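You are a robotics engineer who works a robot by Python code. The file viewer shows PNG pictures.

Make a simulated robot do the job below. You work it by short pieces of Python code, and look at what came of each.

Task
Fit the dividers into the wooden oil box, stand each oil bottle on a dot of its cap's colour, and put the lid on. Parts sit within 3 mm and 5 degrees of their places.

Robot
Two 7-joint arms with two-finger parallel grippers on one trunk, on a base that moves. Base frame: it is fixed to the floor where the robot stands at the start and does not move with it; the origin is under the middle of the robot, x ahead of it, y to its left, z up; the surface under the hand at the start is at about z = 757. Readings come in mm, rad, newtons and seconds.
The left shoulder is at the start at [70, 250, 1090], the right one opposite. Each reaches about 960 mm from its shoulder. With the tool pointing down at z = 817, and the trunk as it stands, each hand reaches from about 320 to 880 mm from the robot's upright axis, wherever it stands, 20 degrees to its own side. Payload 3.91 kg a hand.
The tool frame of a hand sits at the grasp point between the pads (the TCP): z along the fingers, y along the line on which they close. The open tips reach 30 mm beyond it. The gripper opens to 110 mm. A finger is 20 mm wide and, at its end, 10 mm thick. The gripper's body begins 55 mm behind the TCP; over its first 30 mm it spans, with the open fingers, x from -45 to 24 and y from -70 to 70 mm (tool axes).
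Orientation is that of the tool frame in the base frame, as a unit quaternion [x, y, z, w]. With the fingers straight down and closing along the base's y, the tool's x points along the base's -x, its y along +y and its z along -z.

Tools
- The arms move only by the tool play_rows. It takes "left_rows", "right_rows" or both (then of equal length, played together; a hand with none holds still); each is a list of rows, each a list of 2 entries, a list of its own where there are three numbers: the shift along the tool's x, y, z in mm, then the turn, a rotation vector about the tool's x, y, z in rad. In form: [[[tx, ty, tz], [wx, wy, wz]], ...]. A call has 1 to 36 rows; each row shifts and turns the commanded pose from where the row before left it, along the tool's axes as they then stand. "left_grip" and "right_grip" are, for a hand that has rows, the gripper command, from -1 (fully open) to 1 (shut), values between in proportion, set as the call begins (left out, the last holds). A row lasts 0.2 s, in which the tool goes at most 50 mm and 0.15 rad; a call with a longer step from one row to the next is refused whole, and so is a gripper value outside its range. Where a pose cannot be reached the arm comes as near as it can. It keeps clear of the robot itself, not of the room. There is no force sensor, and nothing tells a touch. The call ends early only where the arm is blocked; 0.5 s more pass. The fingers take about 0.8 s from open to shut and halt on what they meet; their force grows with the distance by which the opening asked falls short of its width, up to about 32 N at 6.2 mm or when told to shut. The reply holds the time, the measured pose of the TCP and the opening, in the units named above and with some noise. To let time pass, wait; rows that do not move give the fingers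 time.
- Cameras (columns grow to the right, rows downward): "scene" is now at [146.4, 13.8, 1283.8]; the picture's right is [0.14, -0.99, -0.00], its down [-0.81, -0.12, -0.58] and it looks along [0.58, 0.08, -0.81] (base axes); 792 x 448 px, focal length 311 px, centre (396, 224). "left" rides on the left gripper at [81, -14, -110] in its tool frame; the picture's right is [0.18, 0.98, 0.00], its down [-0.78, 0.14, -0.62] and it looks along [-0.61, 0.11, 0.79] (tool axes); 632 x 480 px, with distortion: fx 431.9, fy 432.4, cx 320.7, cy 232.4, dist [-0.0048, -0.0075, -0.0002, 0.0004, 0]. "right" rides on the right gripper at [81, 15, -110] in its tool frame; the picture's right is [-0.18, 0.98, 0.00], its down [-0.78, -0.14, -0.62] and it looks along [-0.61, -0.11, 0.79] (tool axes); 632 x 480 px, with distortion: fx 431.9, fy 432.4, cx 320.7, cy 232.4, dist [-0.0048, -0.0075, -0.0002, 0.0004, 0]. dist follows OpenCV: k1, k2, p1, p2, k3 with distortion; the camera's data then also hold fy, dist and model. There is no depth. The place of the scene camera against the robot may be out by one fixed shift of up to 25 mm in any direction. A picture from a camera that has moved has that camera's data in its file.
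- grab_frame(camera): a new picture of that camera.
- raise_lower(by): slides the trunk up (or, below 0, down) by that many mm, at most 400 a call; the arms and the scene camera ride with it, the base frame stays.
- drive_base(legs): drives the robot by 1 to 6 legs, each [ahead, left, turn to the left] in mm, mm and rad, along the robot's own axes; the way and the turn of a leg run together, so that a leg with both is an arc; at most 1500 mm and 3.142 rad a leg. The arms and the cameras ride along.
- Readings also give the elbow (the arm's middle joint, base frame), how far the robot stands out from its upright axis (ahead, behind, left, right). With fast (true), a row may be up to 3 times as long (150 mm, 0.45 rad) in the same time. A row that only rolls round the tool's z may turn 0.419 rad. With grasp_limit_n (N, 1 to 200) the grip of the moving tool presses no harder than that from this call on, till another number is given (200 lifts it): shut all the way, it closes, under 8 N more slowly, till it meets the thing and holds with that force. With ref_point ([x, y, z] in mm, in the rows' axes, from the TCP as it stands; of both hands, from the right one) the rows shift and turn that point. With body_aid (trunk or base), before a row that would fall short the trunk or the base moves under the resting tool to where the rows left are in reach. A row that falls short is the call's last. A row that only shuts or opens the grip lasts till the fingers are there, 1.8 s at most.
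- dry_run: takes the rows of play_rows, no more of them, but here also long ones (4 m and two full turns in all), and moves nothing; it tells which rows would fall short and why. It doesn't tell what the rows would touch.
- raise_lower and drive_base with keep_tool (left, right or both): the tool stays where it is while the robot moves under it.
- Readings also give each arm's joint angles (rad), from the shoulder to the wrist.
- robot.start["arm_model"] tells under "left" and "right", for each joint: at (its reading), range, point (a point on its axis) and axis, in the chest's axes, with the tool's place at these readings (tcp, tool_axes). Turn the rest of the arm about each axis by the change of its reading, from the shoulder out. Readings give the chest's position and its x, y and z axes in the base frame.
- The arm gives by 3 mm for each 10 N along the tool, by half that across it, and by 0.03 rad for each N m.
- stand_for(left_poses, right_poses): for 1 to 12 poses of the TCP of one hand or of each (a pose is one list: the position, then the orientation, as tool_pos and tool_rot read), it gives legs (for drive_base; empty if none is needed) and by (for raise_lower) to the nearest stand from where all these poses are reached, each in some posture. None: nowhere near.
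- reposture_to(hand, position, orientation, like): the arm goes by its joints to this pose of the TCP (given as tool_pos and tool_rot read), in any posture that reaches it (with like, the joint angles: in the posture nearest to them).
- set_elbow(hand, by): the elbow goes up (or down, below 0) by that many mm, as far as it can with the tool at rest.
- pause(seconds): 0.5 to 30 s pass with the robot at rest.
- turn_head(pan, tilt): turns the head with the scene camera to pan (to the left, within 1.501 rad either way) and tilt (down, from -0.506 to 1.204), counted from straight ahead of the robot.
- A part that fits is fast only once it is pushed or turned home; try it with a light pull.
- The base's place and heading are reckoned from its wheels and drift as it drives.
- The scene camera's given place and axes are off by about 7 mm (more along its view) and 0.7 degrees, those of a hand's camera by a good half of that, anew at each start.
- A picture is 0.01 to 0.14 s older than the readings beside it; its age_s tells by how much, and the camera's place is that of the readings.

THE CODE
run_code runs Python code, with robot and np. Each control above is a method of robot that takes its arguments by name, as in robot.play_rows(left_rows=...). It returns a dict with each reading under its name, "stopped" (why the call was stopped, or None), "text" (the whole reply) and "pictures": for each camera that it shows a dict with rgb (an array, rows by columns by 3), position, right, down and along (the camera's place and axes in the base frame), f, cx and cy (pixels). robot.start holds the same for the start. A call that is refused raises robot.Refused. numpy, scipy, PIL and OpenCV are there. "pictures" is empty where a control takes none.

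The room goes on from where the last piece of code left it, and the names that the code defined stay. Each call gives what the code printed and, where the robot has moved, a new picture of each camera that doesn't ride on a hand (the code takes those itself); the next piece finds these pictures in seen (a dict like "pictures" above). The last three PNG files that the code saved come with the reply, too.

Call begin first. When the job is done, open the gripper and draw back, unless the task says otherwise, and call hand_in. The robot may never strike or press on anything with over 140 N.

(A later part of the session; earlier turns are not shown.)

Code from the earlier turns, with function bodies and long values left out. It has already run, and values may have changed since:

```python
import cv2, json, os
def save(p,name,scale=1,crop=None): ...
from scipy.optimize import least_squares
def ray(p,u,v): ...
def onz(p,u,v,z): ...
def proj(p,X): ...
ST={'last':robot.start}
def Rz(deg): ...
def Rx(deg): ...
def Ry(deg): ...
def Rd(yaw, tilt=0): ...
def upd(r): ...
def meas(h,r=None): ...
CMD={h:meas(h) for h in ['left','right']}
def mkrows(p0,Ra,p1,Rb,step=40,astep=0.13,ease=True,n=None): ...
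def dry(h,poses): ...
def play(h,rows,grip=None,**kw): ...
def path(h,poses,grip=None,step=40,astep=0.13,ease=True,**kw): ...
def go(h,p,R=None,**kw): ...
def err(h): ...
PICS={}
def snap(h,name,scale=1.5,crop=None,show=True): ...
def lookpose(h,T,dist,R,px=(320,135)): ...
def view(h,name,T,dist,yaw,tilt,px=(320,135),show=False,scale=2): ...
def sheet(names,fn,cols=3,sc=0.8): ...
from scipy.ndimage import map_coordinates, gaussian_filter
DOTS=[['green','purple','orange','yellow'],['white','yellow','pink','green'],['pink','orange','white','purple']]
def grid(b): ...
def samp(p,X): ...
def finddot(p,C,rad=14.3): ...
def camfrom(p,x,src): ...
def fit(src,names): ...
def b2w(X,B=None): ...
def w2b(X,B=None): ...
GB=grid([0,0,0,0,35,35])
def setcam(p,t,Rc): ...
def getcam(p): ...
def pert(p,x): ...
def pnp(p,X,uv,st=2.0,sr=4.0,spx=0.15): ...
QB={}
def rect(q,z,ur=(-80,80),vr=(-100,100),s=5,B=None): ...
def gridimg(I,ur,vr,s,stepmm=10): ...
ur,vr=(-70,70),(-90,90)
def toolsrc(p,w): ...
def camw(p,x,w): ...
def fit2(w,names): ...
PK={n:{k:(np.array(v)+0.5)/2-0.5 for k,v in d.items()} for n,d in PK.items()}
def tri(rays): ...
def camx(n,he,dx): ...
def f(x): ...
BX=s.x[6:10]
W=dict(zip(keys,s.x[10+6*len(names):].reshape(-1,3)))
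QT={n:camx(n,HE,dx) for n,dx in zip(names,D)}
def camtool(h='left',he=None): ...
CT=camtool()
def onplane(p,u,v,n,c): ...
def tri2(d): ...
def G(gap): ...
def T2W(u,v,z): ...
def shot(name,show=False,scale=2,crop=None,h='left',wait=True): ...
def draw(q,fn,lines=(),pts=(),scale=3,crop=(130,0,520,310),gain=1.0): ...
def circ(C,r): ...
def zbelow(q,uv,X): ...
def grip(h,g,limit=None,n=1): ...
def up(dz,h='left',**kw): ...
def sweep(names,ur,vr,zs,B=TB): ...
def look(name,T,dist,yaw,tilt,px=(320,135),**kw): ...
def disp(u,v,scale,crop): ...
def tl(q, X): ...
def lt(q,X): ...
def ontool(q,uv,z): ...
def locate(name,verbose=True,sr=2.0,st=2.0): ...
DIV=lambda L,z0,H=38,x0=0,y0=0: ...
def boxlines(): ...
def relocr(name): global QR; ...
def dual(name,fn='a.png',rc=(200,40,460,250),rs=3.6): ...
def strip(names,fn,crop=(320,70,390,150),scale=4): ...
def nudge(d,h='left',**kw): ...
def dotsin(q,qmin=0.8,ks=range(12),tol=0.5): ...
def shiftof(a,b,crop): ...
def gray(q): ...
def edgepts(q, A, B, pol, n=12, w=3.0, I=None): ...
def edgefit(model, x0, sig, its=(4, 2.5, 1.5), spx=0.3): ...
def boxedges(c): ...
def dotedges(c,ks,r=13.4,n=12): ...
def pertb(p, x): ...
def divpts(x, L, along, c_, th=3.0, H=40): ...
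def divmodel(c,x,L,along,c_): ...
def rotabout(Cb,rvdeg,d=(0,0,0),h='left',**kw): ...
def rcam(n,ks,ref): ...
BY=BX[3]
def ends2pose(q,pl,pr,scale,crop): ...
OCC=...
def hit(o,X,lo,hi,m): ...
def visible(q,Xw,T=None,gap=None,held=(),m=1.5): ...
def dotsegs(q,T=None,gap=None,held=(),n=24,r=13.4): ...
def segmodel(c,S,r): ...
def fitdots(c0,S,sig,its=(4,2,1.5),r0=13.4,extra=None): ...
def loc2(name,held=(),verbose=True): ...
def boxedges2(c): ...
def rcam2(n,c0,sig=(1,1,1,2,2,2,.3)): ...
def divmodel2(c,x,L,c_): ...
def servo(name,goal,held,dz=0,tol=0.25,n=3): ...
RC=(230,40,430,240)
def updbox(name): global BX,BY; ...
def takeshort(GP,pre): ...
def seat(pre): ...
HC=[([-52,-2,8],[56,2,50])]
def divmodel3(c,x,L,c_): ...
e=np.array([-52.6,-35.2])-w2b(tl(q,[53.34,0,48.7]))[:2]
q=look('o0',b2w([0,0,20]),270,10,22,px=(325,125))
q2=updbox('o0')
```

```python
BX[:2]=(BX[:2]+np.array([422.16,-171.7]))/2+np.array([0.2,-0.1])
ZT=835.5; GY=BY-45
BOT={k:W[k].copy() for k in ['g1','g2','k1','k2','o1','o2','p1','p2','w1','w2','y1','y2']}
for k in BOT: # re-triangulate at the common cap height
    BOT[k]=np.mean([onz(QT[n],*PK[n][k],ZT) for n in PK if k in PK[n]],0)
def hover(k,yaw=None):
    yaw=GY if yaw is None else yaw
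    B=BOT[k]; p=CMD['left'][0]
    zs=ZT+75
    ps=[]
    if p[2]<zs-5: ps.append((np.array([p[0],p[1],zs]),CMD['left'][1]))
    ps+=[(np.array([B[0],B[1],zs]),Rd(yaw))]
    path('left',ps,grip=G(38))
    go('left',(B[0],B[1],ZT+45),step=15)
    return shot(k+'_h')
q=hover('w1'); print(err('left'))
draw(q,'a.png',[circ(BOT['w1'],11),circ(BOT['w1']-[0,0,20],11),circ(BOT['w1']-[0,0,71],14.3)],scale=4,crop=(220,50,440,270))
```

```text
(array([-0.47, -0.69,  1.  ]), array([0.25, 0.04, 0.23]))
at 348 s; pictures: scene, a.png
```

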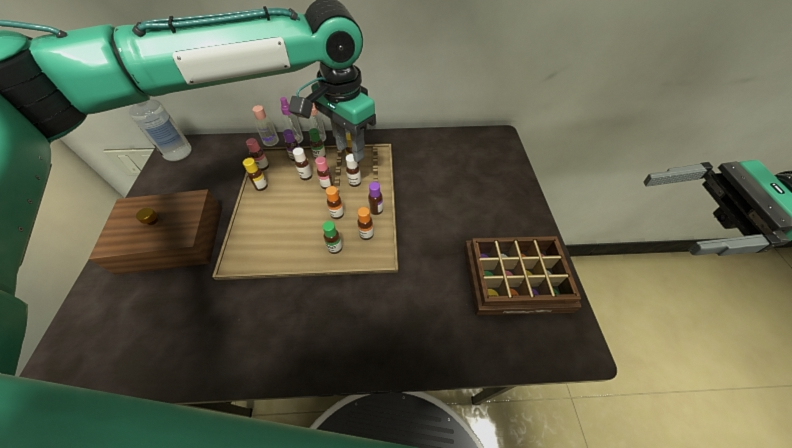

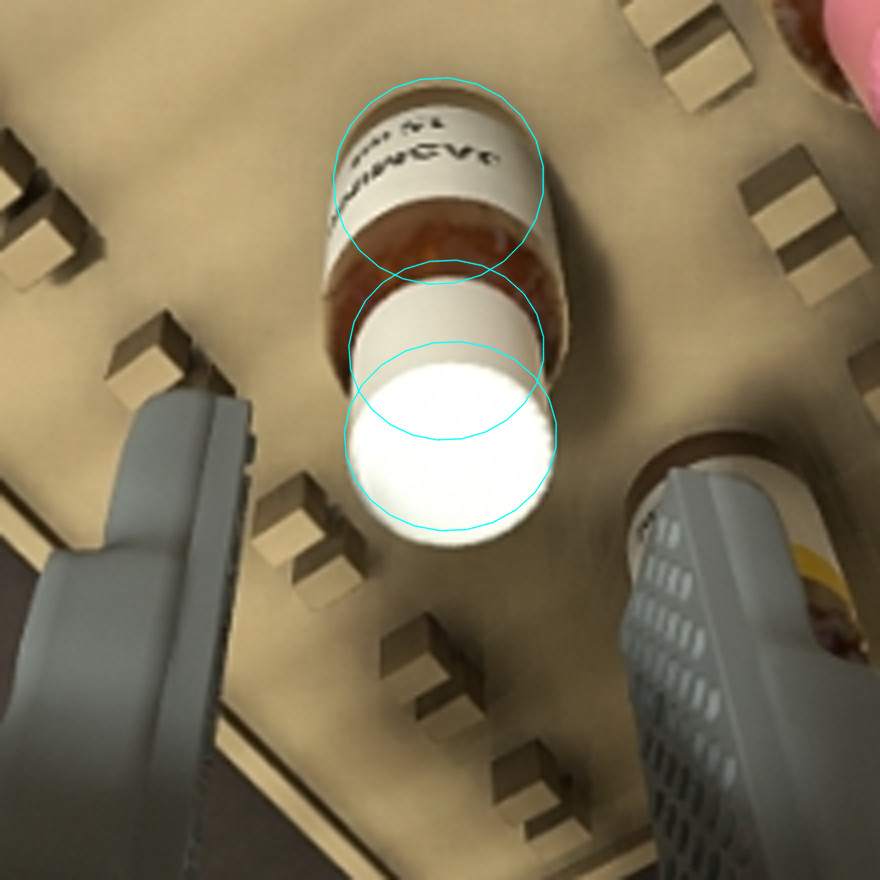

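```python
def cylsil(c,C,r,ax=np.array([0,0,1.]),arc=80,side=(2,16),nside=6,narc=25):
    o=np.array(c['position']); d=C-o; d=d-(d@ax)*ax; D=np.linalg.norm(d); e1=d/D; e2=np.cross(ax,e1)
    th=np.radians(np.linspace(-arc,arc,narc)); N=np.cos(th)[:,None]*e1+np.sin(th)[:,None]*e2
    X=[C-0.5*ax+r*N]; Tn=[np.cross(ax,N)]; Cc=[np.tile(C,(narc,1))]
    if nside and D>r*1.5:
        a=np.pi/2+np.arcsin(r/D)
        for s in (1,-1):
            n=np.cos(a)*e1+s*np.sin(a)*e2; h=np.linspace(*side,nside)[:,None]
            X.append(C-h*ax+r*n); Tn.append(np.tile(ax,(nside,1))); Cc.append(C-h*ax)
    return np.vstack(X),np.vstack(Tn),np.vstack(Cc)
def coloredge(c,X,Tn,Cc,w):
    uv=proj(c,X); t=proj(c,X+0.1*Tn)-uv; t/=np.linalg.norm(t,axis=1)[:,None]; nr=np.stack([-t[:,1],t[:,0]],1)
    nr*=np.sign(((uv-proj(c,Cc))*nr).sum(1))[:,None]
    d=np.arange(-w-1.5,w+1.51,0.1); Pp=uv[:,None]+d[None,:,None]*nr[:,None]; A=c['rgb'].astype(float)
    g=np.sqrt(sum(gaussian_filter(map_coordinates(A[...,k],[Pp[...,1],Pp[...,0]],order=1,mode='nearest'),(0,6),order=(0,1),mode='nearest')**2 for k in range(3)))[:,15:-15]
    i=g.argmax(1); ok=(g.max(1)>0.5)&(i>0)&(i<g.shape[1]-1)
    return uv+d[15:-15][i][:,None]*nr,nr,ok
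def fitcap(cams,C0,r0,sig,its=(8,4,2),ax=np.array([0,0,1.]),**kw):
    x0=np.r_[C0,r0]; x=x0.copy()
    for w in its:
        E=[coloredge(c,*cylsil(c,x[:3],x[3],ax,**kw),w) for c in cams]
        f=lambda x:np.concatenate([(x-x0)/np.array(sig)]+[((proj(c,cylsil(c,x[:3],x[3],ax,**kw)[0])-e[0])*e[1]).sum(1)[e[2]]/0.4 for c,e in zip(cams,E)])
        s=least_squares(f,x,loss='soft_l1' if w>3 else 'cauchy'); x=s.x
    res=abs(s.fun[4:])*0.4
    return x,float(np.mean(res<0.7)*len(res)/sum(len(e[2]) for e in E))
p0=CMD['left'][0].copy()
go('left',p0+[0,0,20])
qa=look('w1_a',BOT['w1'],200,GY,25,px=(325,90))
qb=look('w1_b',BOT['w1'],200,GY-50,0,px=(345,190))
x,g=fitcap([q,qa,qb],BOT['w1']+[0,0,2.5],10.7,[5,5,5,1]); print(x,g,x[:3]-BOT['w1'])
save(np.hstack([draw(c,None,[circ(x[:3],x[3]),circ(x[:3]-[0,0,20],x[3]),circ([x[0],x[1],766],14.2)],scale=3.2,crop=(260,30,410,260)) for c in (q,qa,qb)]),'a.png')
```

```text
[604.1  163.84 838.86  10.35] 0.6846846846846847 [-0.87  0.24  3.36]
at 354 s; pictures: scene, a.png
```

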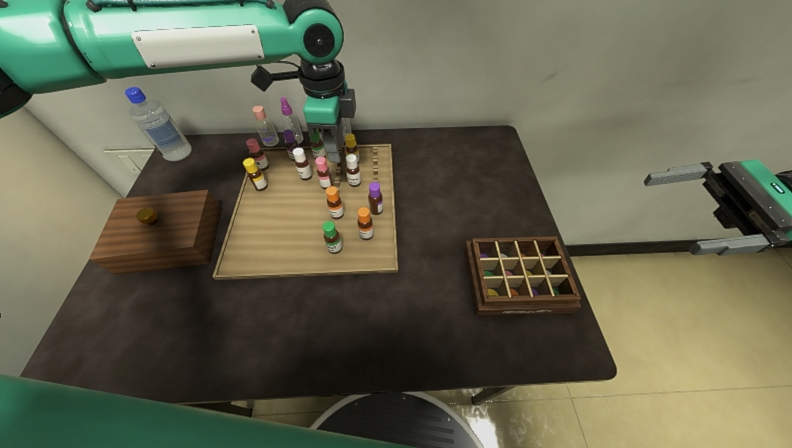

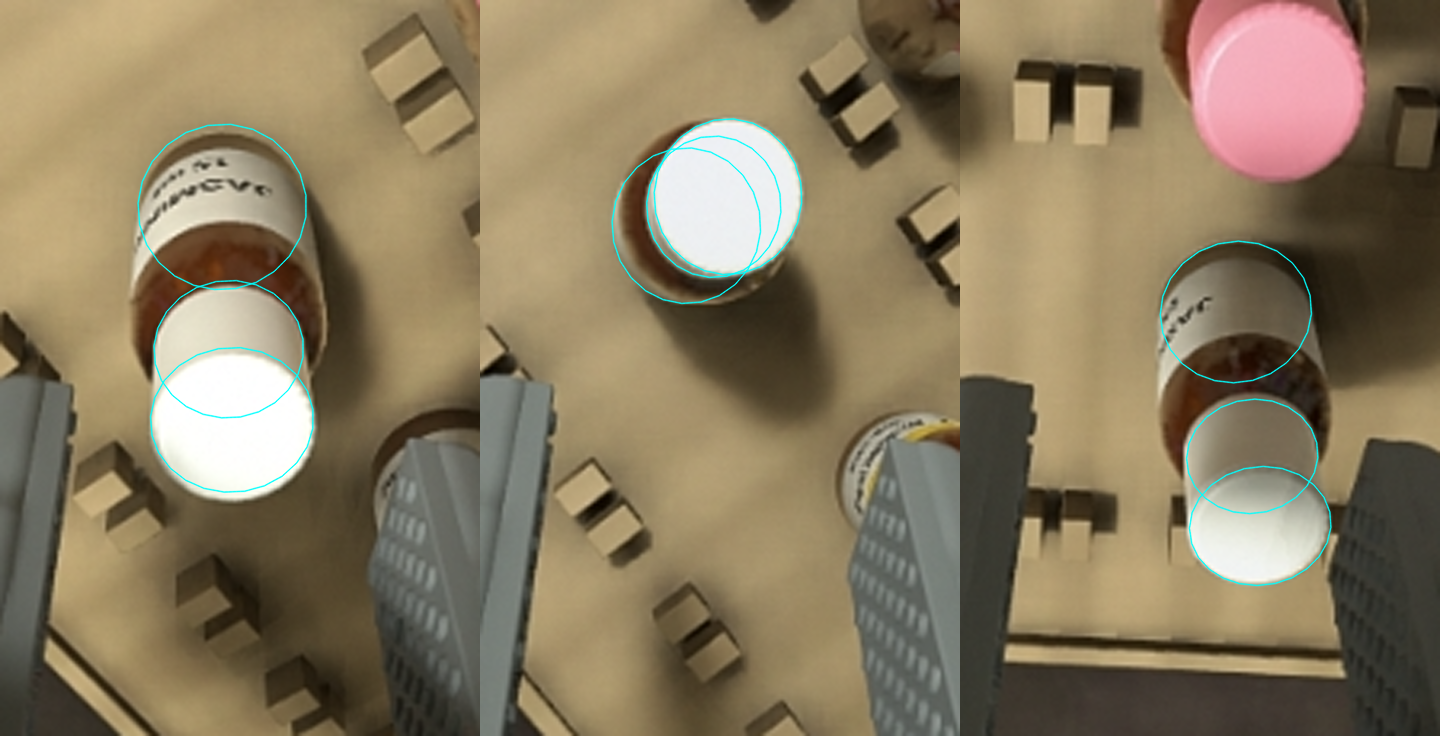

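```python
ZT=838.5; RCAP=10.5; HB=74.0
for k in BOT: BOT[k]=np.mean([onz(QT[n],*PK[n][k],ZT) for n in PK if k in PK[n]],0)
BOT['w1'][:2]=x[:2]
def ctcam(name): return setcam(PICS[name],*getcam(CT))
AXT=np.array([0,0,-1.])
def capintool(name,z,x0=(0,0),its=(9,4,2),**kw):
    x,g=fitcap([ctcam(name)],np.array([x0[0],x0[1],z]),RCAP,[5,5,0.01,0.1],its=its,ax=AXT,**kw); return x[:3],g
HOLD={}
def pick(k,yaw=None):
    q=hover(k,yaw); zt=q['T'][0][2]-ZT
    c,g=capintool(k+'_h',zt); print(k,'hover cap',c,'good %.2f'%g)
    A=draw(ctcam(k+'_h'),None,[circ(c,RCAP)],scale=2.6,crop=(250,50,420,290))
    if g<0.55 or np.hypot(c[0],c[1])>5: save(A,'a.png'); raise RuntimeError('cap fit')
    p=CMD['left'][0]+CMD['left'][1]@np.array([c[0],c[1],0]); p[2]=ZT+11.5
    go('left',p+[0,0,22],step=12); go('left',p,step=8)
    q=shot(k+'_g'); zt=q['T'][0][2]-ZT
    c,g=capintool(k+'_g',zt,its=(5,3,2)); print('  at grasp',c,'good %.2f'%g)
    gap=grip('left',1,limit=7); gap=grip('left',1,limit=200)
    up(16,step=5); shot(k+'_l')
    c2,g=capintool(k+'_l',zt,(c[0],0),its=(4,2),arc=50,nside=0); print('  held',c2,'good %.2f'%g,'gap',ST['last']['left_finger_gap'])
    B=draw(ctcam(k+'_l'),None,[circ(c2,RCAP),circ(c2+[0,0,72.5],14.2)],scale=2.6,crop=(250,50,420,290))
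    HOLD.update(k=k,c=c2,ref=k+'_l',ims=[A,B],gap=ST['last']['left_finger_gap'])
    if not 18<gap<23: save(np.hstack([A,B]),'a.png'); raise RuntimeError('gap')
pick('w1'); save(np.hstack(HOLD['ims']),'a.png')
```

```text
w1 hover cap [-2.2  -0.56 45.84] good 0.78
  at grasp [ 0.76  0.18 11.72] good 0.95
  held [ 0.56 -0.24 11.72] good 0.92 gap 19.4
at 364 s; pictures: scene, a.png
```

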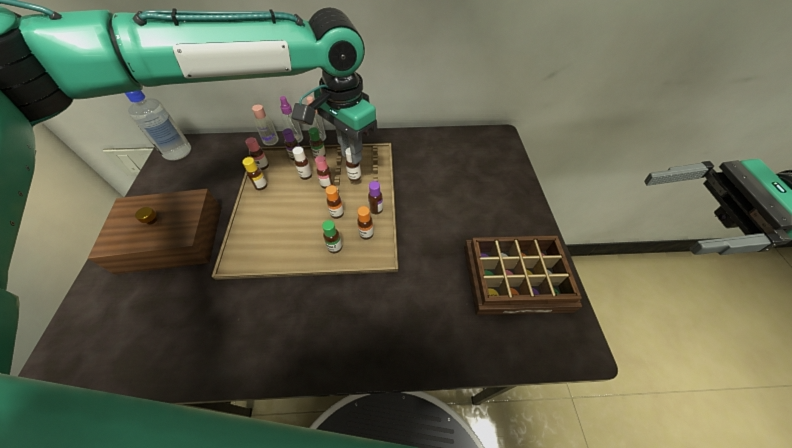

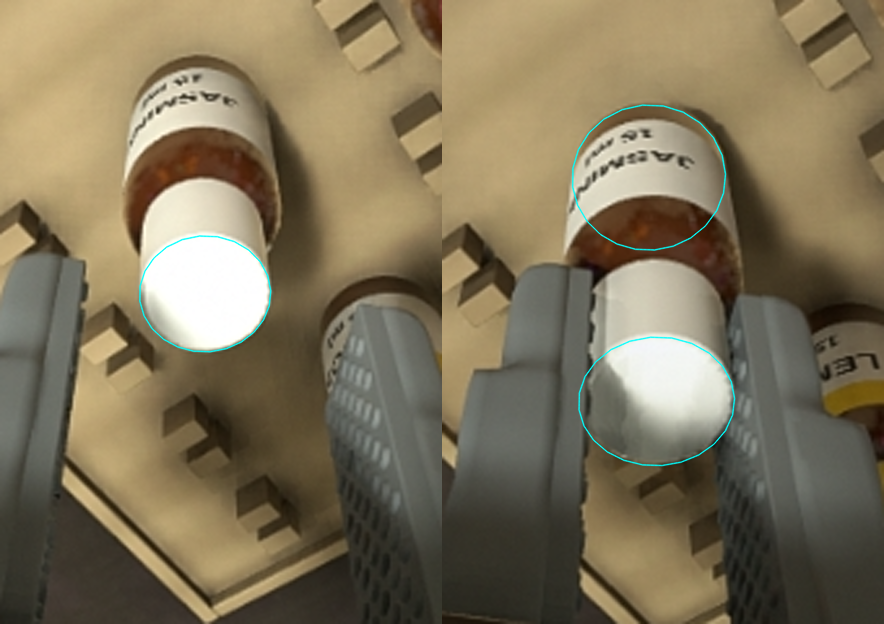

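```python
def gridsegs():
    S=[]
    for u in (17.25,-17.4):
        for vc in (-52.5,-17.5,17.5,52.5):
            for v in vc+np.array([-10,-5,0,5,10]):
                for s in (-1,1): S.append(([u,v,40],[s,0,0],[0,1,0]))
    for v in (34.7,-0.2,-34.75):
        for uc in (-35,0,35):
            for u in uc+np.array([-10,-5,0,5,10]):
                for s in (-1,1): S.append(([u,v,40],[0,s,0],[1,0,0]))
    return [np.array(a,float) for a in zip(*S)]
GS=gridsegs(); PLACED={}
def fitgrid(c0,T,gap,held,sig,its=(5,2.5,1.5)):
    global OCC
    K,N,Tn=GS; save_=OCC
    OCC=[]
    for (i,j) in PLACED:
        C=GB[i*4+j]; OCC+=[(C+[-13.5,-13.5,0],C+[13.5,13.5,52]),(C+[-10.5,-10.5,0],C+[10.5,10.5,75])]
    ok=visible(c0,b2w(K+1.5*N+[0,0,2.0]),T,gap,held,m=1.5); OCC=save_
    K,N,Tn=K[ok],N[ok],Tn[ok]; I=gaussian_filter(c0['rgb'].astype(float).mean(-1),0.5); x=np.zeros(7)
    if len(K)<10: return c0,x,0,9
    for w in its:
        c=pertb(c0,x); X=K+(1.5+x[6])*N; uv=proj(c,b2w(X)); t=proj(c,b2w(X+0.1*Tn))-uv; t/=np.linalg.norm(t,axis=1)[:,None]
        nr=np.stack([-t[:,1],t[:,0]],1); nr*=np.sign(((proj(c,b2w(K))-uv)*nr).sum(1))[:,None]
        d=np.arange(-w-1,w+1.01,0.1); pr=0
        for o in (-2,0,2):
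            Pp=uv[:,None]+d[None,:,None]*nr[:,None]+o*t[:,None]; pr=pr+map_coordinates(I,[Pp[...,1],Pp[...,0]],order=1,mode='nearest')/3
        g=gaussian_filter(pr,(0,5),order=(0,1),mode='nearest')[:,10:-10]
        i=g.argmax(1); ok=(g.max(1)>0.5)&(i>0)&(i<g.shape[1]-1); obs=uv+d[10:-10][i][:,None]*nr
        f=lambda x:np.r_[x/np.array(sig),((proj(pertb(c0,x),b2w(K+(1.5+x[6])*N))-obs)*nr).sum(1)[ok]/0.6]
        s=least_squares(f,x,loss='cauchy' if w<3 else 'soft_l1',f_scale=1.0); x=s.x
    return pertb(c0,x),x,(int((ok&(Tn[:,0]==0)).sum()),int((ok&(Tn[:,0]==1)).sum())),float(np.median(abs(s.fun[7:]))*0.6)
HBOT=[([-14.5,-14.5,30],[14.5,14.5,87]),([-11,-11,10],[11,11,40])]
def loc3(name,held=HBOT,verbose=True):
    q=QT[name]; q2,x,n,med=fitgrid(q,q['T'],ST['last']['left_finger_gap'],held,[1.5,1.5,0.5,0.8,0.8,2.5,0.2])
    t,Rc=getcam(q2); ct,cR=getcam(CT); Rt=Rc@cR.T; tt=t-Rt@ct; q2['T']=(tt,Rt); q2['n']=n; q2['med']=med; QB[name]=q2
    if verbose: print('  ',name,'n',n,'med %.2f'%med,'corr',x,'tcp',w2b(tt),'cmd',w2b(PICS[name]['cp']))
    return q2
def checkhold(name,tol=0.8):
    shot(name); c0=HOLD['c']; gap=ST['last']['left_finger_gap']
    c,g=capintool(name,c0[2],c0[:2],its=(5,2),arc=50,nside=0)
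    ok=abs(gap-HOLD['gap'])<0.7 and np.hypot(*(c-c0)[:2])<tol and g>0.5
    if not ok:
        print('hold changed',c,g,gap); save(np.hstack([draw(ctcam(n),None,[circ(c0,RCAP)],scale=2.6,crop=(250,50,420,290)) for n in (HOLD['ref'],name)]),'a.png'); raise RuntimeError('hold')
def gridlines(): return [b2w([[u,-70,40],[u,70,40]]) for u in (17.25,-17.4)]+[b2w([[-52,v,40],[52,v,40]]) for v in (34.7,-0.2,-34.75)]
def carry(i,j,lane,side=None):
    k=HOLD['k']; dz=HOLD['c'][2]+HB; C=GB[i*4+j]; R=Rd(GY)
    side=side or (-1 if i==0 else 1)
    zl=CMD['left'][0][2]
    ps=[(T2W(u,v,zl),R) for (u,v) in lane]
    if ps: path('left',ps,step=20)
    checkhold(k+'_c0')
    zl=766+dz; S=b2w([side*92,C[1],0]); S[2]=zl; E=b2w([side*92,110,0]); E[2]=zl
    path('left',[(E,R),(S,R)],step=20)
    checkhold(k+'_c1')
    go('left',b2w([side*92,C[1],48+dz]),step=15)
    checkhold(k+'_c2')
    go('left',b2w([C[0],C[1],48+dz])+BIAS,step=12)
    checkhold(k+'_c3')
    q=loc3(k+'_c3'); b_=w2b(tl(q,[HOLD['c'][0],HOLD['c'][1],dz])); print('   bottom',b_,'cell',C)
    return q,b_
BIAS=np.zeros(3)
q,b_=carry(1,0,[(625,-70)])
draw(q,'a.png',gridlines()+[circ(tl(q,HOLD['c']+[0,0,73]),14.2)],scale=3,crop=(150,0,560,300))
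shot('w1_r',h='right',wait=False,show=True,scale=4,crop=(230,40,430,270))
```

```text
hold changed [-0.12  0.29 11.72] 0.96 19.4
Traceback (most recent call last):
  File "code74", line 64, in <module>
    q,b_=carry(1,0,[(625,-70)])
         ~~~~~^^^^^^^^^^^^^^^^^
  File "code74", line 60, in carry
    checkhold(k+'_c3')
    ~~~~~~~~~^^^^^^^^^
  File "code74", line 45, in checkhold
    print('hold changed',c,g,gap); save(np.hstack([draw(ctcam(n),None,[circ(c0,RCAP)],scale=2.6,crop=(250,50,420,290)) for n in (HOLD['ref'],name)]),'a.png'); raise RuntimeError('hold')
                                                                                                                                                               ^^^^^^^^^^^^^^^^^^^^^^^^^^
RuntimeError: hold
at 377 s; pictures: scene, a.png
```

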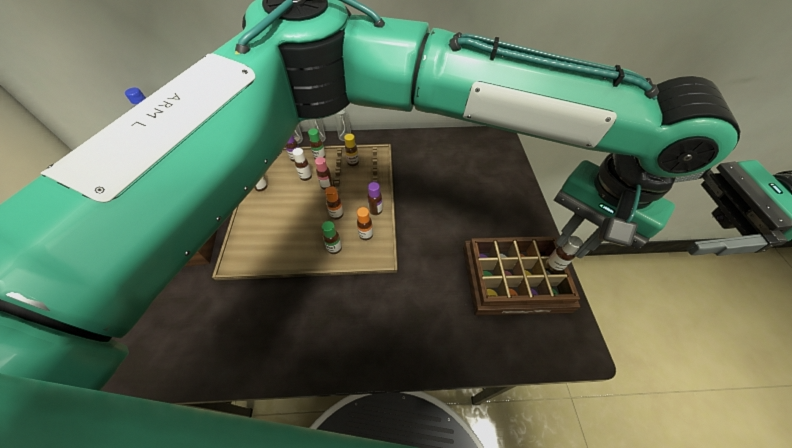

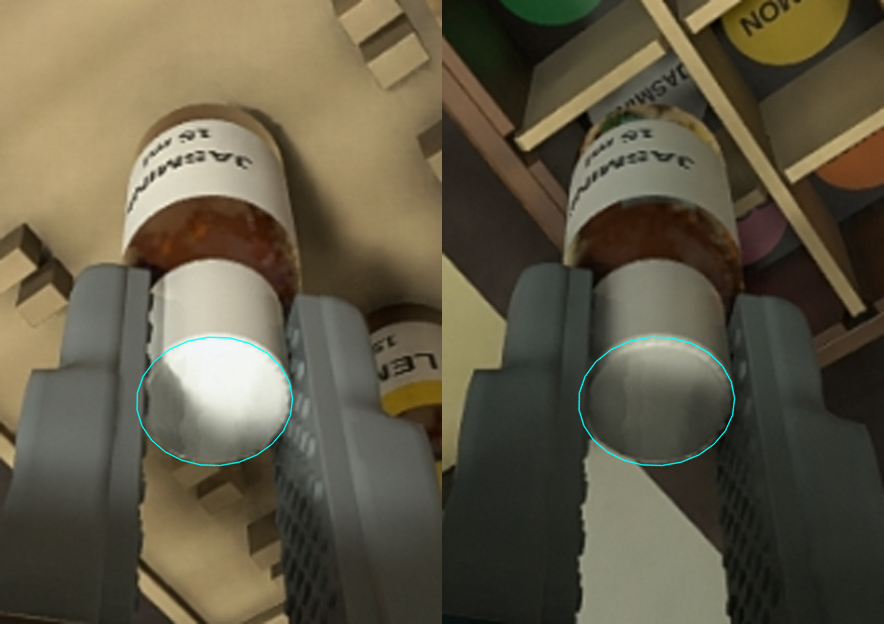

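```python
def labelshift(a,b_):
    f=lambda n:(lambda I:(gaussian_filter(I,0.7)-gaussian_filter(I,4)).astype(np.float32))(np.log(PICS[n]['rgb'].astype(float).mean(-1)+10))
    A,B=f(a),f(b_); y0,y1,x0,x1=101,158,313,348
    M=cv2.matchTemplate(B[y0-8:y1+8,x0-8:x1+8],A[y0:y1,x0:x1],cv2.TM_CCOEFF_NORMED)
    Mu=cv2.resize(M,None,fx=5,fy=5,interpolation=cv2.INTER_CUBIC); iy,ix=np.unravel_index(Mu.argmax(),Mu.shape)
    return np.array([(ix+.5)/5-.5-8,(iy+.5)/5-.5-8]),float(Mu.max())
def checkhold(name,tol=1.1):
    shot(name); gap=ST['last']['left_finger_gap']; s_,g=labelshift(HOLD['ref'],name)
    if not(abs(gap-HOLD['gap'])<0.8 and np.hypot(*s_)<tol and g>0.45):
        print('hold changed',name,s_,g,gap); save(np.hstack([draw(ctcam(n),None,[circ(HOLD['c'],RCAP)],scale=2.6,crop=(200,0,470,290)) for n in (HOLD['ref'],name)]),'a.png'); raise RuntimeError('hold')
for n in ['c0','c1','c2','c3']: print(labelshift('w1_l','w1_'+n))
q=loc3('w1_c3'); dz=HOLD['c'][2]+HB; print(w2b(tl(q,[0.3,0,dz])))
loc2('w1_c3',HBOT)
draw(q,'a.png',gridlines()+[circ(tl(q,HOLD['c']+[0,0,73]),14.2)],scale=3,crop=(150,0,560,300))
shot('w1_r',h='right',wait=False,show=True,scale=4,crop=(230,40,430,270))
```

```text
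(array([0., 0.]), 0.9460117816925049)
(array([0. , 0.2]), 0.9415252804756165)
(array([0.2, 0. ]), 0.9260347485542297)
(array([0.2, 0.2]), 0.9065452814102173)
   w1_c3 n (44, 58) med 0.10 corr [ 0.07 -0.29 -0.35 -0.12  0.   -0.6   0.02] tcp [ -0.52 -52.42 133.02] cmd [  0.   -52.5  133.72]
[ -0.67 -52.05  47.3 ]
w1_c3 n 65 med 0.09 corr [-0.23 -0.29 -0.89  0.18  0.03  0.92  0.22] tcp [ -0.74 -52.4  132.47] cmd [  0.   -52.5  133.72]
at 377 s; pictures: a.png, w1_r.png
```

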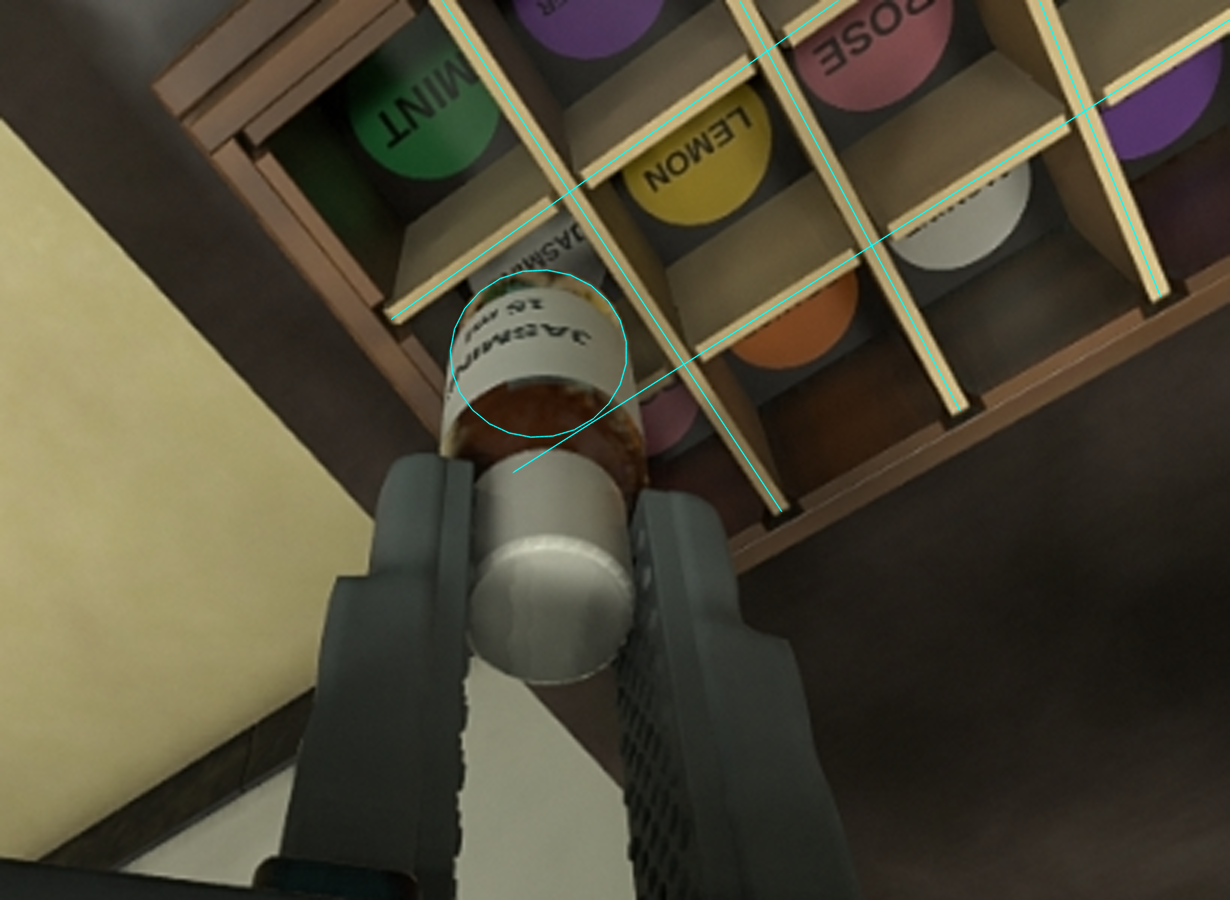

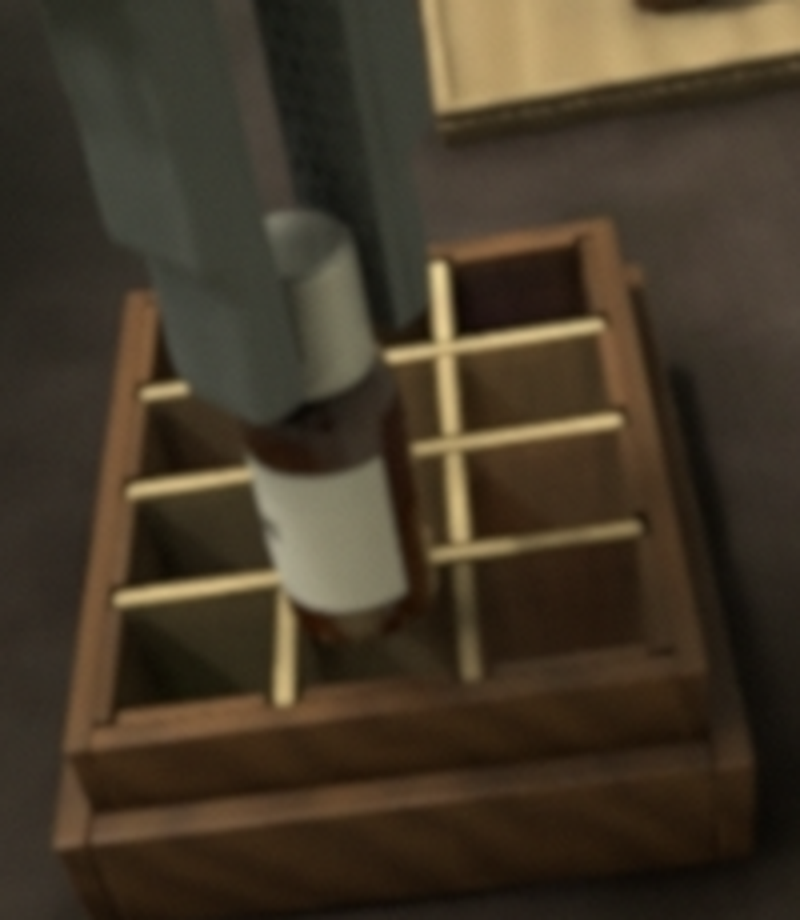

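```python
def bottom(q): return w2b(tl(q,[HOLD['c'][0],0,HOLD['c'][2]+HB]))
def insert(i,j,q):
    k=HOLD['k']; C=GB[i*4+j]; assert DOTS[i][j]=={'w':'white','y':'yellow','k':'pink','g':'green','p':'purple','o':'orange'}[k[0]]
    e=C-bottom(q)
    if abs(e[:2]).max()>3.5 or min(q['n'])<4: raise RuntimeError('loc')
    nudge([e[0],e[1],-3],step=3)
    if abs(e[:2]).max()>1.2:
        checkhold(k+'_i0'); q=loc3(k+'_i0'); e=C-bottom(q); nudge([0.8*e[0],0.8*e[1],0],step=3)
    nudge([0,0,-9],step=2)
    checkhold(k+'_i1'); q=loc3(k+'_i1'); b_=bottom(q); print('   entered',b_)
    if q['T'][0][2]-CMD['left'][0][2]>1.8: raise RuntimeError('blocked')
    e=np.clip(C-b_,-0.7,0.7)*0.6
    nudge([e[0],e[1],-(b_[2]-4)],step=6)
    nudge([0,0,-4.8],step=2)
    shot(k+'_i2'); q=loc3(k+'_i2'); b_=bottom(q); print('   down',b_,labelshift(HOLD['ref'],k+'_i2')[1])
    if b_[2]>2.0: raise RuntimeError('not down')
    gap=grip('left',G(26)); 
    up(30,step=8); up(25,step=15)
    PLACED[(i,j)]=k
    q=shot(k+'_d'); return q
HOLD['c'][0]=0.3
q=insert(1,0,loc3('w1_c3'))
save(np.hstack([draw(PICS[n],None,scale=2.6,crop=(220,0,480,300)) for n in ('w1_i2','w1_d')]),'a.png')
shot('w1_r',h='right',wait=False,show=True,scale=4,crop=(230,40,430,270))
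```

```text
w1_c3 n (44, 58) med 0.10 corr [ 0.07 -0.29 -0.35 -0.12  0.   -0.6   0.02] tcp [ -0.52 -52.42 133.02] cmd [  0.   -52.5  133.72]
   w1_i1 n (48, 60) med 0.09 corr [ 0.58  0.43 -0.13 -0.18 -0.03 -1.17  0.03] tcp [  0.29 -52.16 122.11] cmd [  0.67 -52.95 121.72]
   entered [  0.09 -51.79  36.39]
   w1_i2 n (49, 61) med 0.10 corr [-0.16  0.18  1.57 -0.27 -0.05 -1.01  0.02] tcp [  0.14 -52.61  87.18] cmd [  0.62 -53.37  84.53]
   down [  0.04 -52.33   1.46] 0.49493932723999023
at 387 s; pictures: scene, a.png, w1_r.png
```

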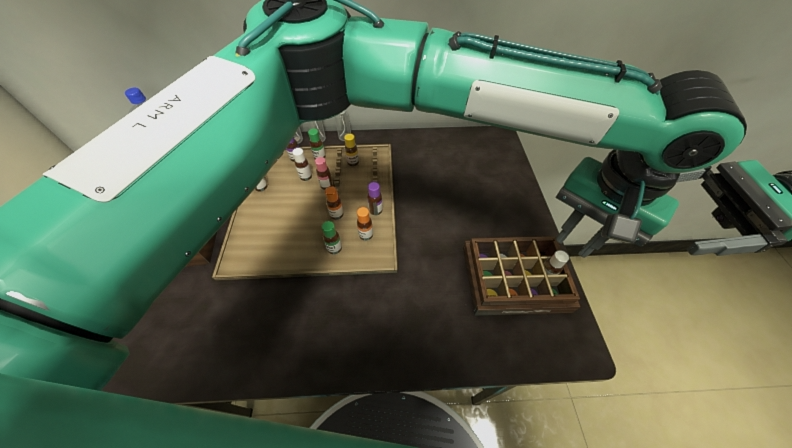

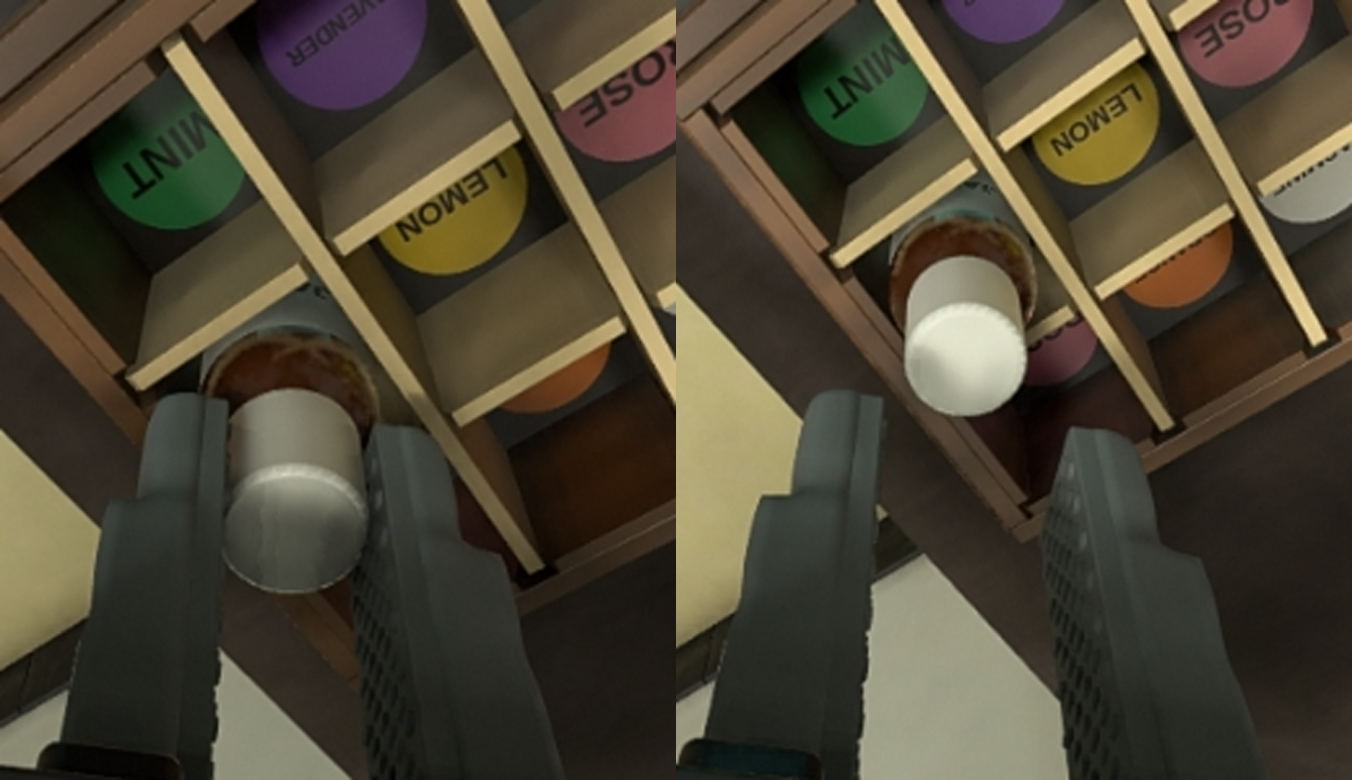

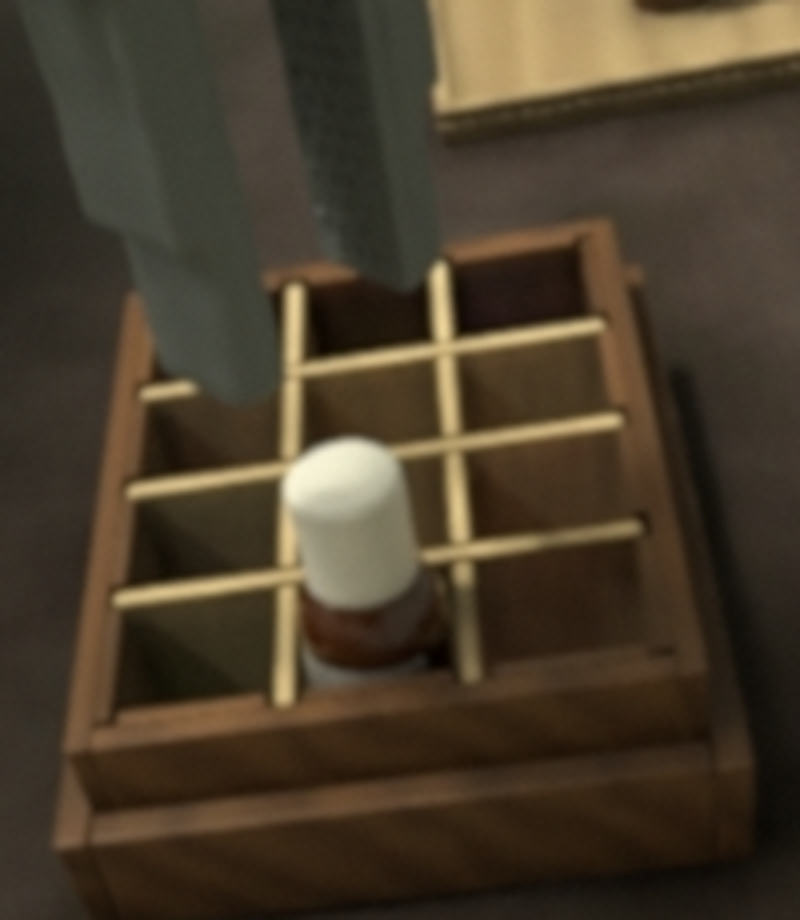

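```python
HB=75.2
def carry(i,j,lane,side=None):
    k=HOLD['k']; dz=HOLD['c'][2]+HB; C=GB[i*4+j]; R=Rd(GY)
    side=side or (-1 if i==0 else 1)
    zl=CMD['left'][0][2]
    ps=[(T2W(u,v,zl),R) for (u,v) in lane]
    if ps: path('left',ps,step=20)
    checkhold(k+'_c0')
    zl=765+dz; S=b2w([side*92,C[1],0]); S[2]=zl; E=b2w([side*92,115,0]); E[2]=zl
    path('left',[(E,R),(S,R)],step=20)
    checkhold(k+'_c1')
    go('left',b2w([side*92,C[1],47+dz]),step=15)
    checkhold(k+'_c2')
    go('left',b2w([C[0]+0.5,C[1]-0.3,47+dz]),step=12)
    checkhold(k+'_c3')
    q=loc3(k+'_c3'); print('   bottom',bottom(q),'cell',C)
    return q
def job(k,i,j,lane,yaw=None):
    pick(k,yaw); q=carry(i,j,lane); insert(i,j,q)
    ims=HOLD['ims']+[draw(PICS[n],None,scale=2.6,crop=(240,30,440,270)) for n in (k+'_c3',k+'_d')]
    save(cv2.resize(np.hstack(ims),None,fx=0.75,fy=0.75,interpolation=cv2.INTER_AREA),k+'.png')
job('y1',1,1,[(691,-70)])
```

```text
y1 hover cap [ 0.43 -0.98 46.05] good 0.84
  at grasp [-0.41  0.87 12.69] good 0.59
  held [-1.55  0.17 12.69] good 0.84 gap 19.2
   y1_c3 n (47, 56) med 0.10 corr [ 0.42 -0.23  0.13 -0.13 -0.12 -1.2   0.02] tcp [  0.09 -17.09 134.4 ] cmd [  0.5  -17.8  134.89]
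   bottom [  1.41 -18.2   46.51] cell [  0.  -17.5   0. ]
   y1_i0 n (48, 56) med 0.10 corr [ 0.61  0.5   0.   -0.16 -0.15 -1.19  0.03] tcp [ -0.64 -16.24 131.47] cmd [ -0.91 -17.1  131.89]
   y1_i1 n (49, 58) med 0.11 corr [ 0.03 -0.31  0.35 -0.19 -0.13 -0.71  0.03] tcp [ -1.16 -17.18 122.4 ] cmd [ -1.53 -17.26 122.89]
   entered [  0.27 -18.23  34.51]
   y1_i2 n (52, 51) med 0.20 corr [ 0.42  0.34 -0.34 -0.35 -0.28 -0.27  0.02] tcp [ -1.56 -15.72  87.56] cmd [ -1.69 -16.84  87.58]
   down [ -0.15 -16.83  -0.33] 0.2219351828098297
at 422 s; pictures: scene, y1.png
```

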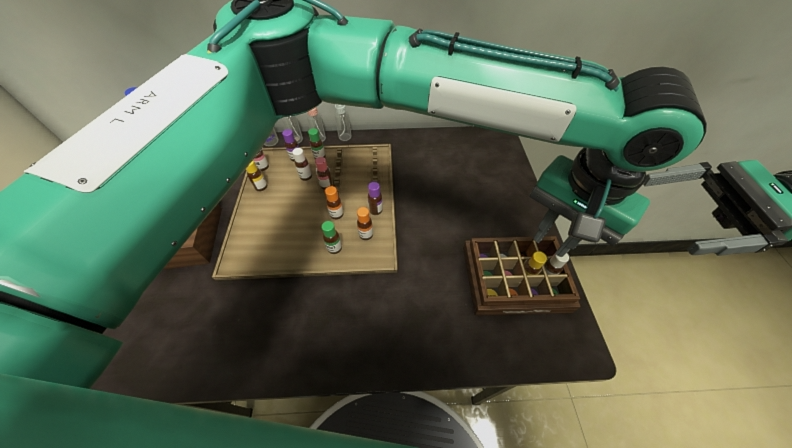

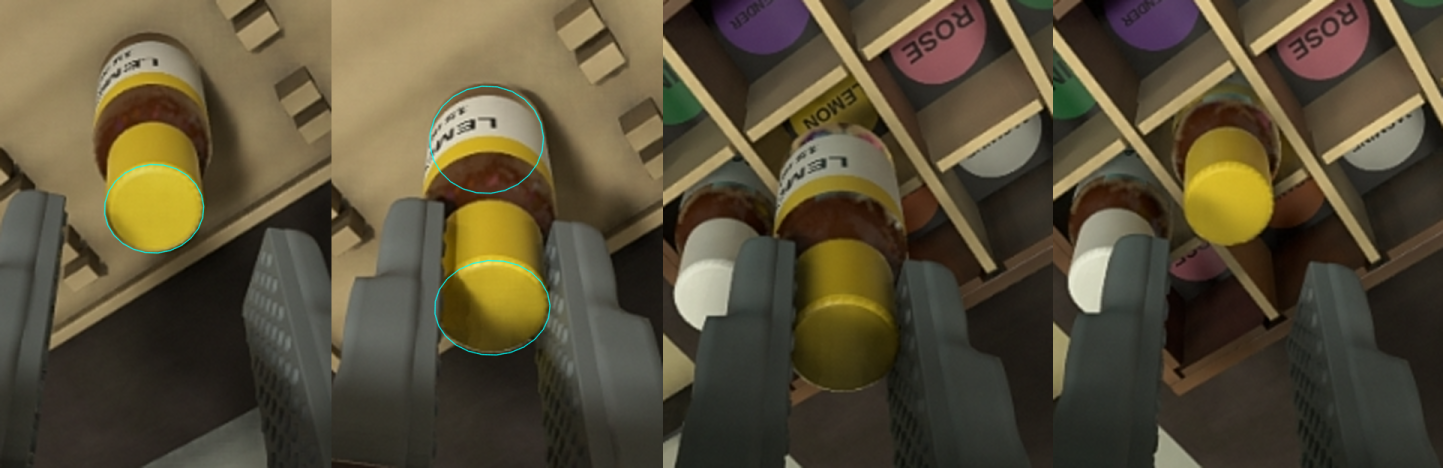

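```python
def pick(k,yaw=None):
    q=hover(k,yaw); zt=q['T'][0][2]-ZT
    c,g=capintool(k+'_h',zt); print(k,'hover cap',c,'good %.2f'%g)
    A=draw(ctcam(k+'_h'),None,[circ(c,RCAP)],scale=2.6,crop=(250,50,420,290))
    if g<0.55 or np.hypot(c[0],c[1])>5: save(A,'a.png'); raise RuntimeError('cap fit')
    p=CMD['left'][0]+CMD['left'][1]@np.array([c[0],c[1],0]); p[2]=ZT+11.5
    go('left',p+[0,0,22],step=12); go('left',p,step=8)
    q=shot(k+'_g'); zt=0.5*(q['T'][0][2]-ZT)+0.5*11.5
    c,g=capintool(k+'_g',zt,its=(5,3,2)); print('  at grasp',c,'good %.2f'%g)
    gap=grip('left',1,limit=7); gap=grip('left',1,limit=200)
    up(16,step=5); shot(k+'_l')
    c2,g=capintool(k+'_l',zt,(c[0],0),its=(4,2),arc=50,nside=0); print('  held',c2,'good %.2f'%g,'gap',ST['last']['left_finger_gap'])
    c2[0]=0.7*c2[0]+0.3*c[0]; c2[1]=0
    B=draw(ctcam(k+'_l'),None,[circ(c2,RCAP),circ(c2+[0,0,72.5],14.2)],scale=2.6,crop=(250,50,420,290))
    HOLD.update(k=k,c=c2,ref=k+'_l',ims=[A,B],gap=ST['last']['left_finger_gap'])
    if not 17.5<HOLD['gap']<23: save(np.hstack([A,B]),'a.png'); raise RuntimeError('gap')
job('k1',1,2,[(620,-70)])
job('g2',1,3,[(690,90),(660,-70)])
```

```text
k1 hover cap [ 1.41 -1.44 45.49] good 0.84
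  at grasp [-1.62  0.1  11.79] good 0.68
  held [-1.39 -0.   11.79] good 0.92 gap 19.6
   k1_c3 n (47, 47) med 0.11 corr [ 0.28  0.61 -0.25 -0.05 -0.21 -0.49  0.03] tcp [  1.05  18.8  133.41] cmd [  0.5   17.2  133.99]
   bottom [ 2.33 17.92 46.42] cell [ 0.  17.5  0. ]
   k1_i0 n (44, 44) med 0.19 corr [ 0.69  0.22  0.4  -0.16 -0.16  0.1   0.02] tcp [ -1.39  17.53 131.01] cmd [ -1.83  16.78 130.99]
   k1_i1 n (45, 45) med 0.11 corr [ 0.77  0.42 -0.15 -0.09 -0.22 -0.52  0.02] tcp [ -1.05  18.22 121.91] cmd [ -1.73  17.46 121.99]
   entered [ 0.17 17.29 34.92]
   k1_i2 n (42, 36) med 0.11 corr [ 0.59  0.05  0.25 -0.09 -0.24  0.48  0.02] tcp [-1.2  17.61 86.72] cmd [-1.84 17.58 86.27]
   down [ 0.04 16.75 -0.27] 0.38237565755844116
g2 hover cap [-0.14 -1.5  45.37] good 0.92
  at grasp [ 0.97  0.14 11.86] good 0.81
  held [ 1.09  0.1  11.86] good 0.84 gap 19.4
   g2_c3 n (37, 37) med 0.10 corr [ 0.56  0.55  0.42 -0.15 -0.16  0.27  0.04] tcp [  1.58  52.5  134.47] cmd [  0.5   52.2  134.06]
   bottom [ 1.07 53.44 47.41] cell [ 0.  52.5  0. ]
   g2_i1 n (36, 34) med 0.10 corr [ 0.9  -0.1   0.21 -0.12 -0.07  0.77  0.03] tcp [  0.25  51.45 121.8 ] cmd [ -0.57  51.26 122.06]
   entered [-0.23 52.43 34.74]
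   g2_i2 n (32, 30) med 0.10 corr [ 0.81 -0.32  0.89 -0.12 -0.03  1.25  0.02] tcp [ 0.96 51.27 87.65] cmd [-0.43 51.31 86.51]
   down [ 0.6  52.26  0.6 ] 0.307210773229599
at 492 s; pictures: scene, k1.png, g2.png
```

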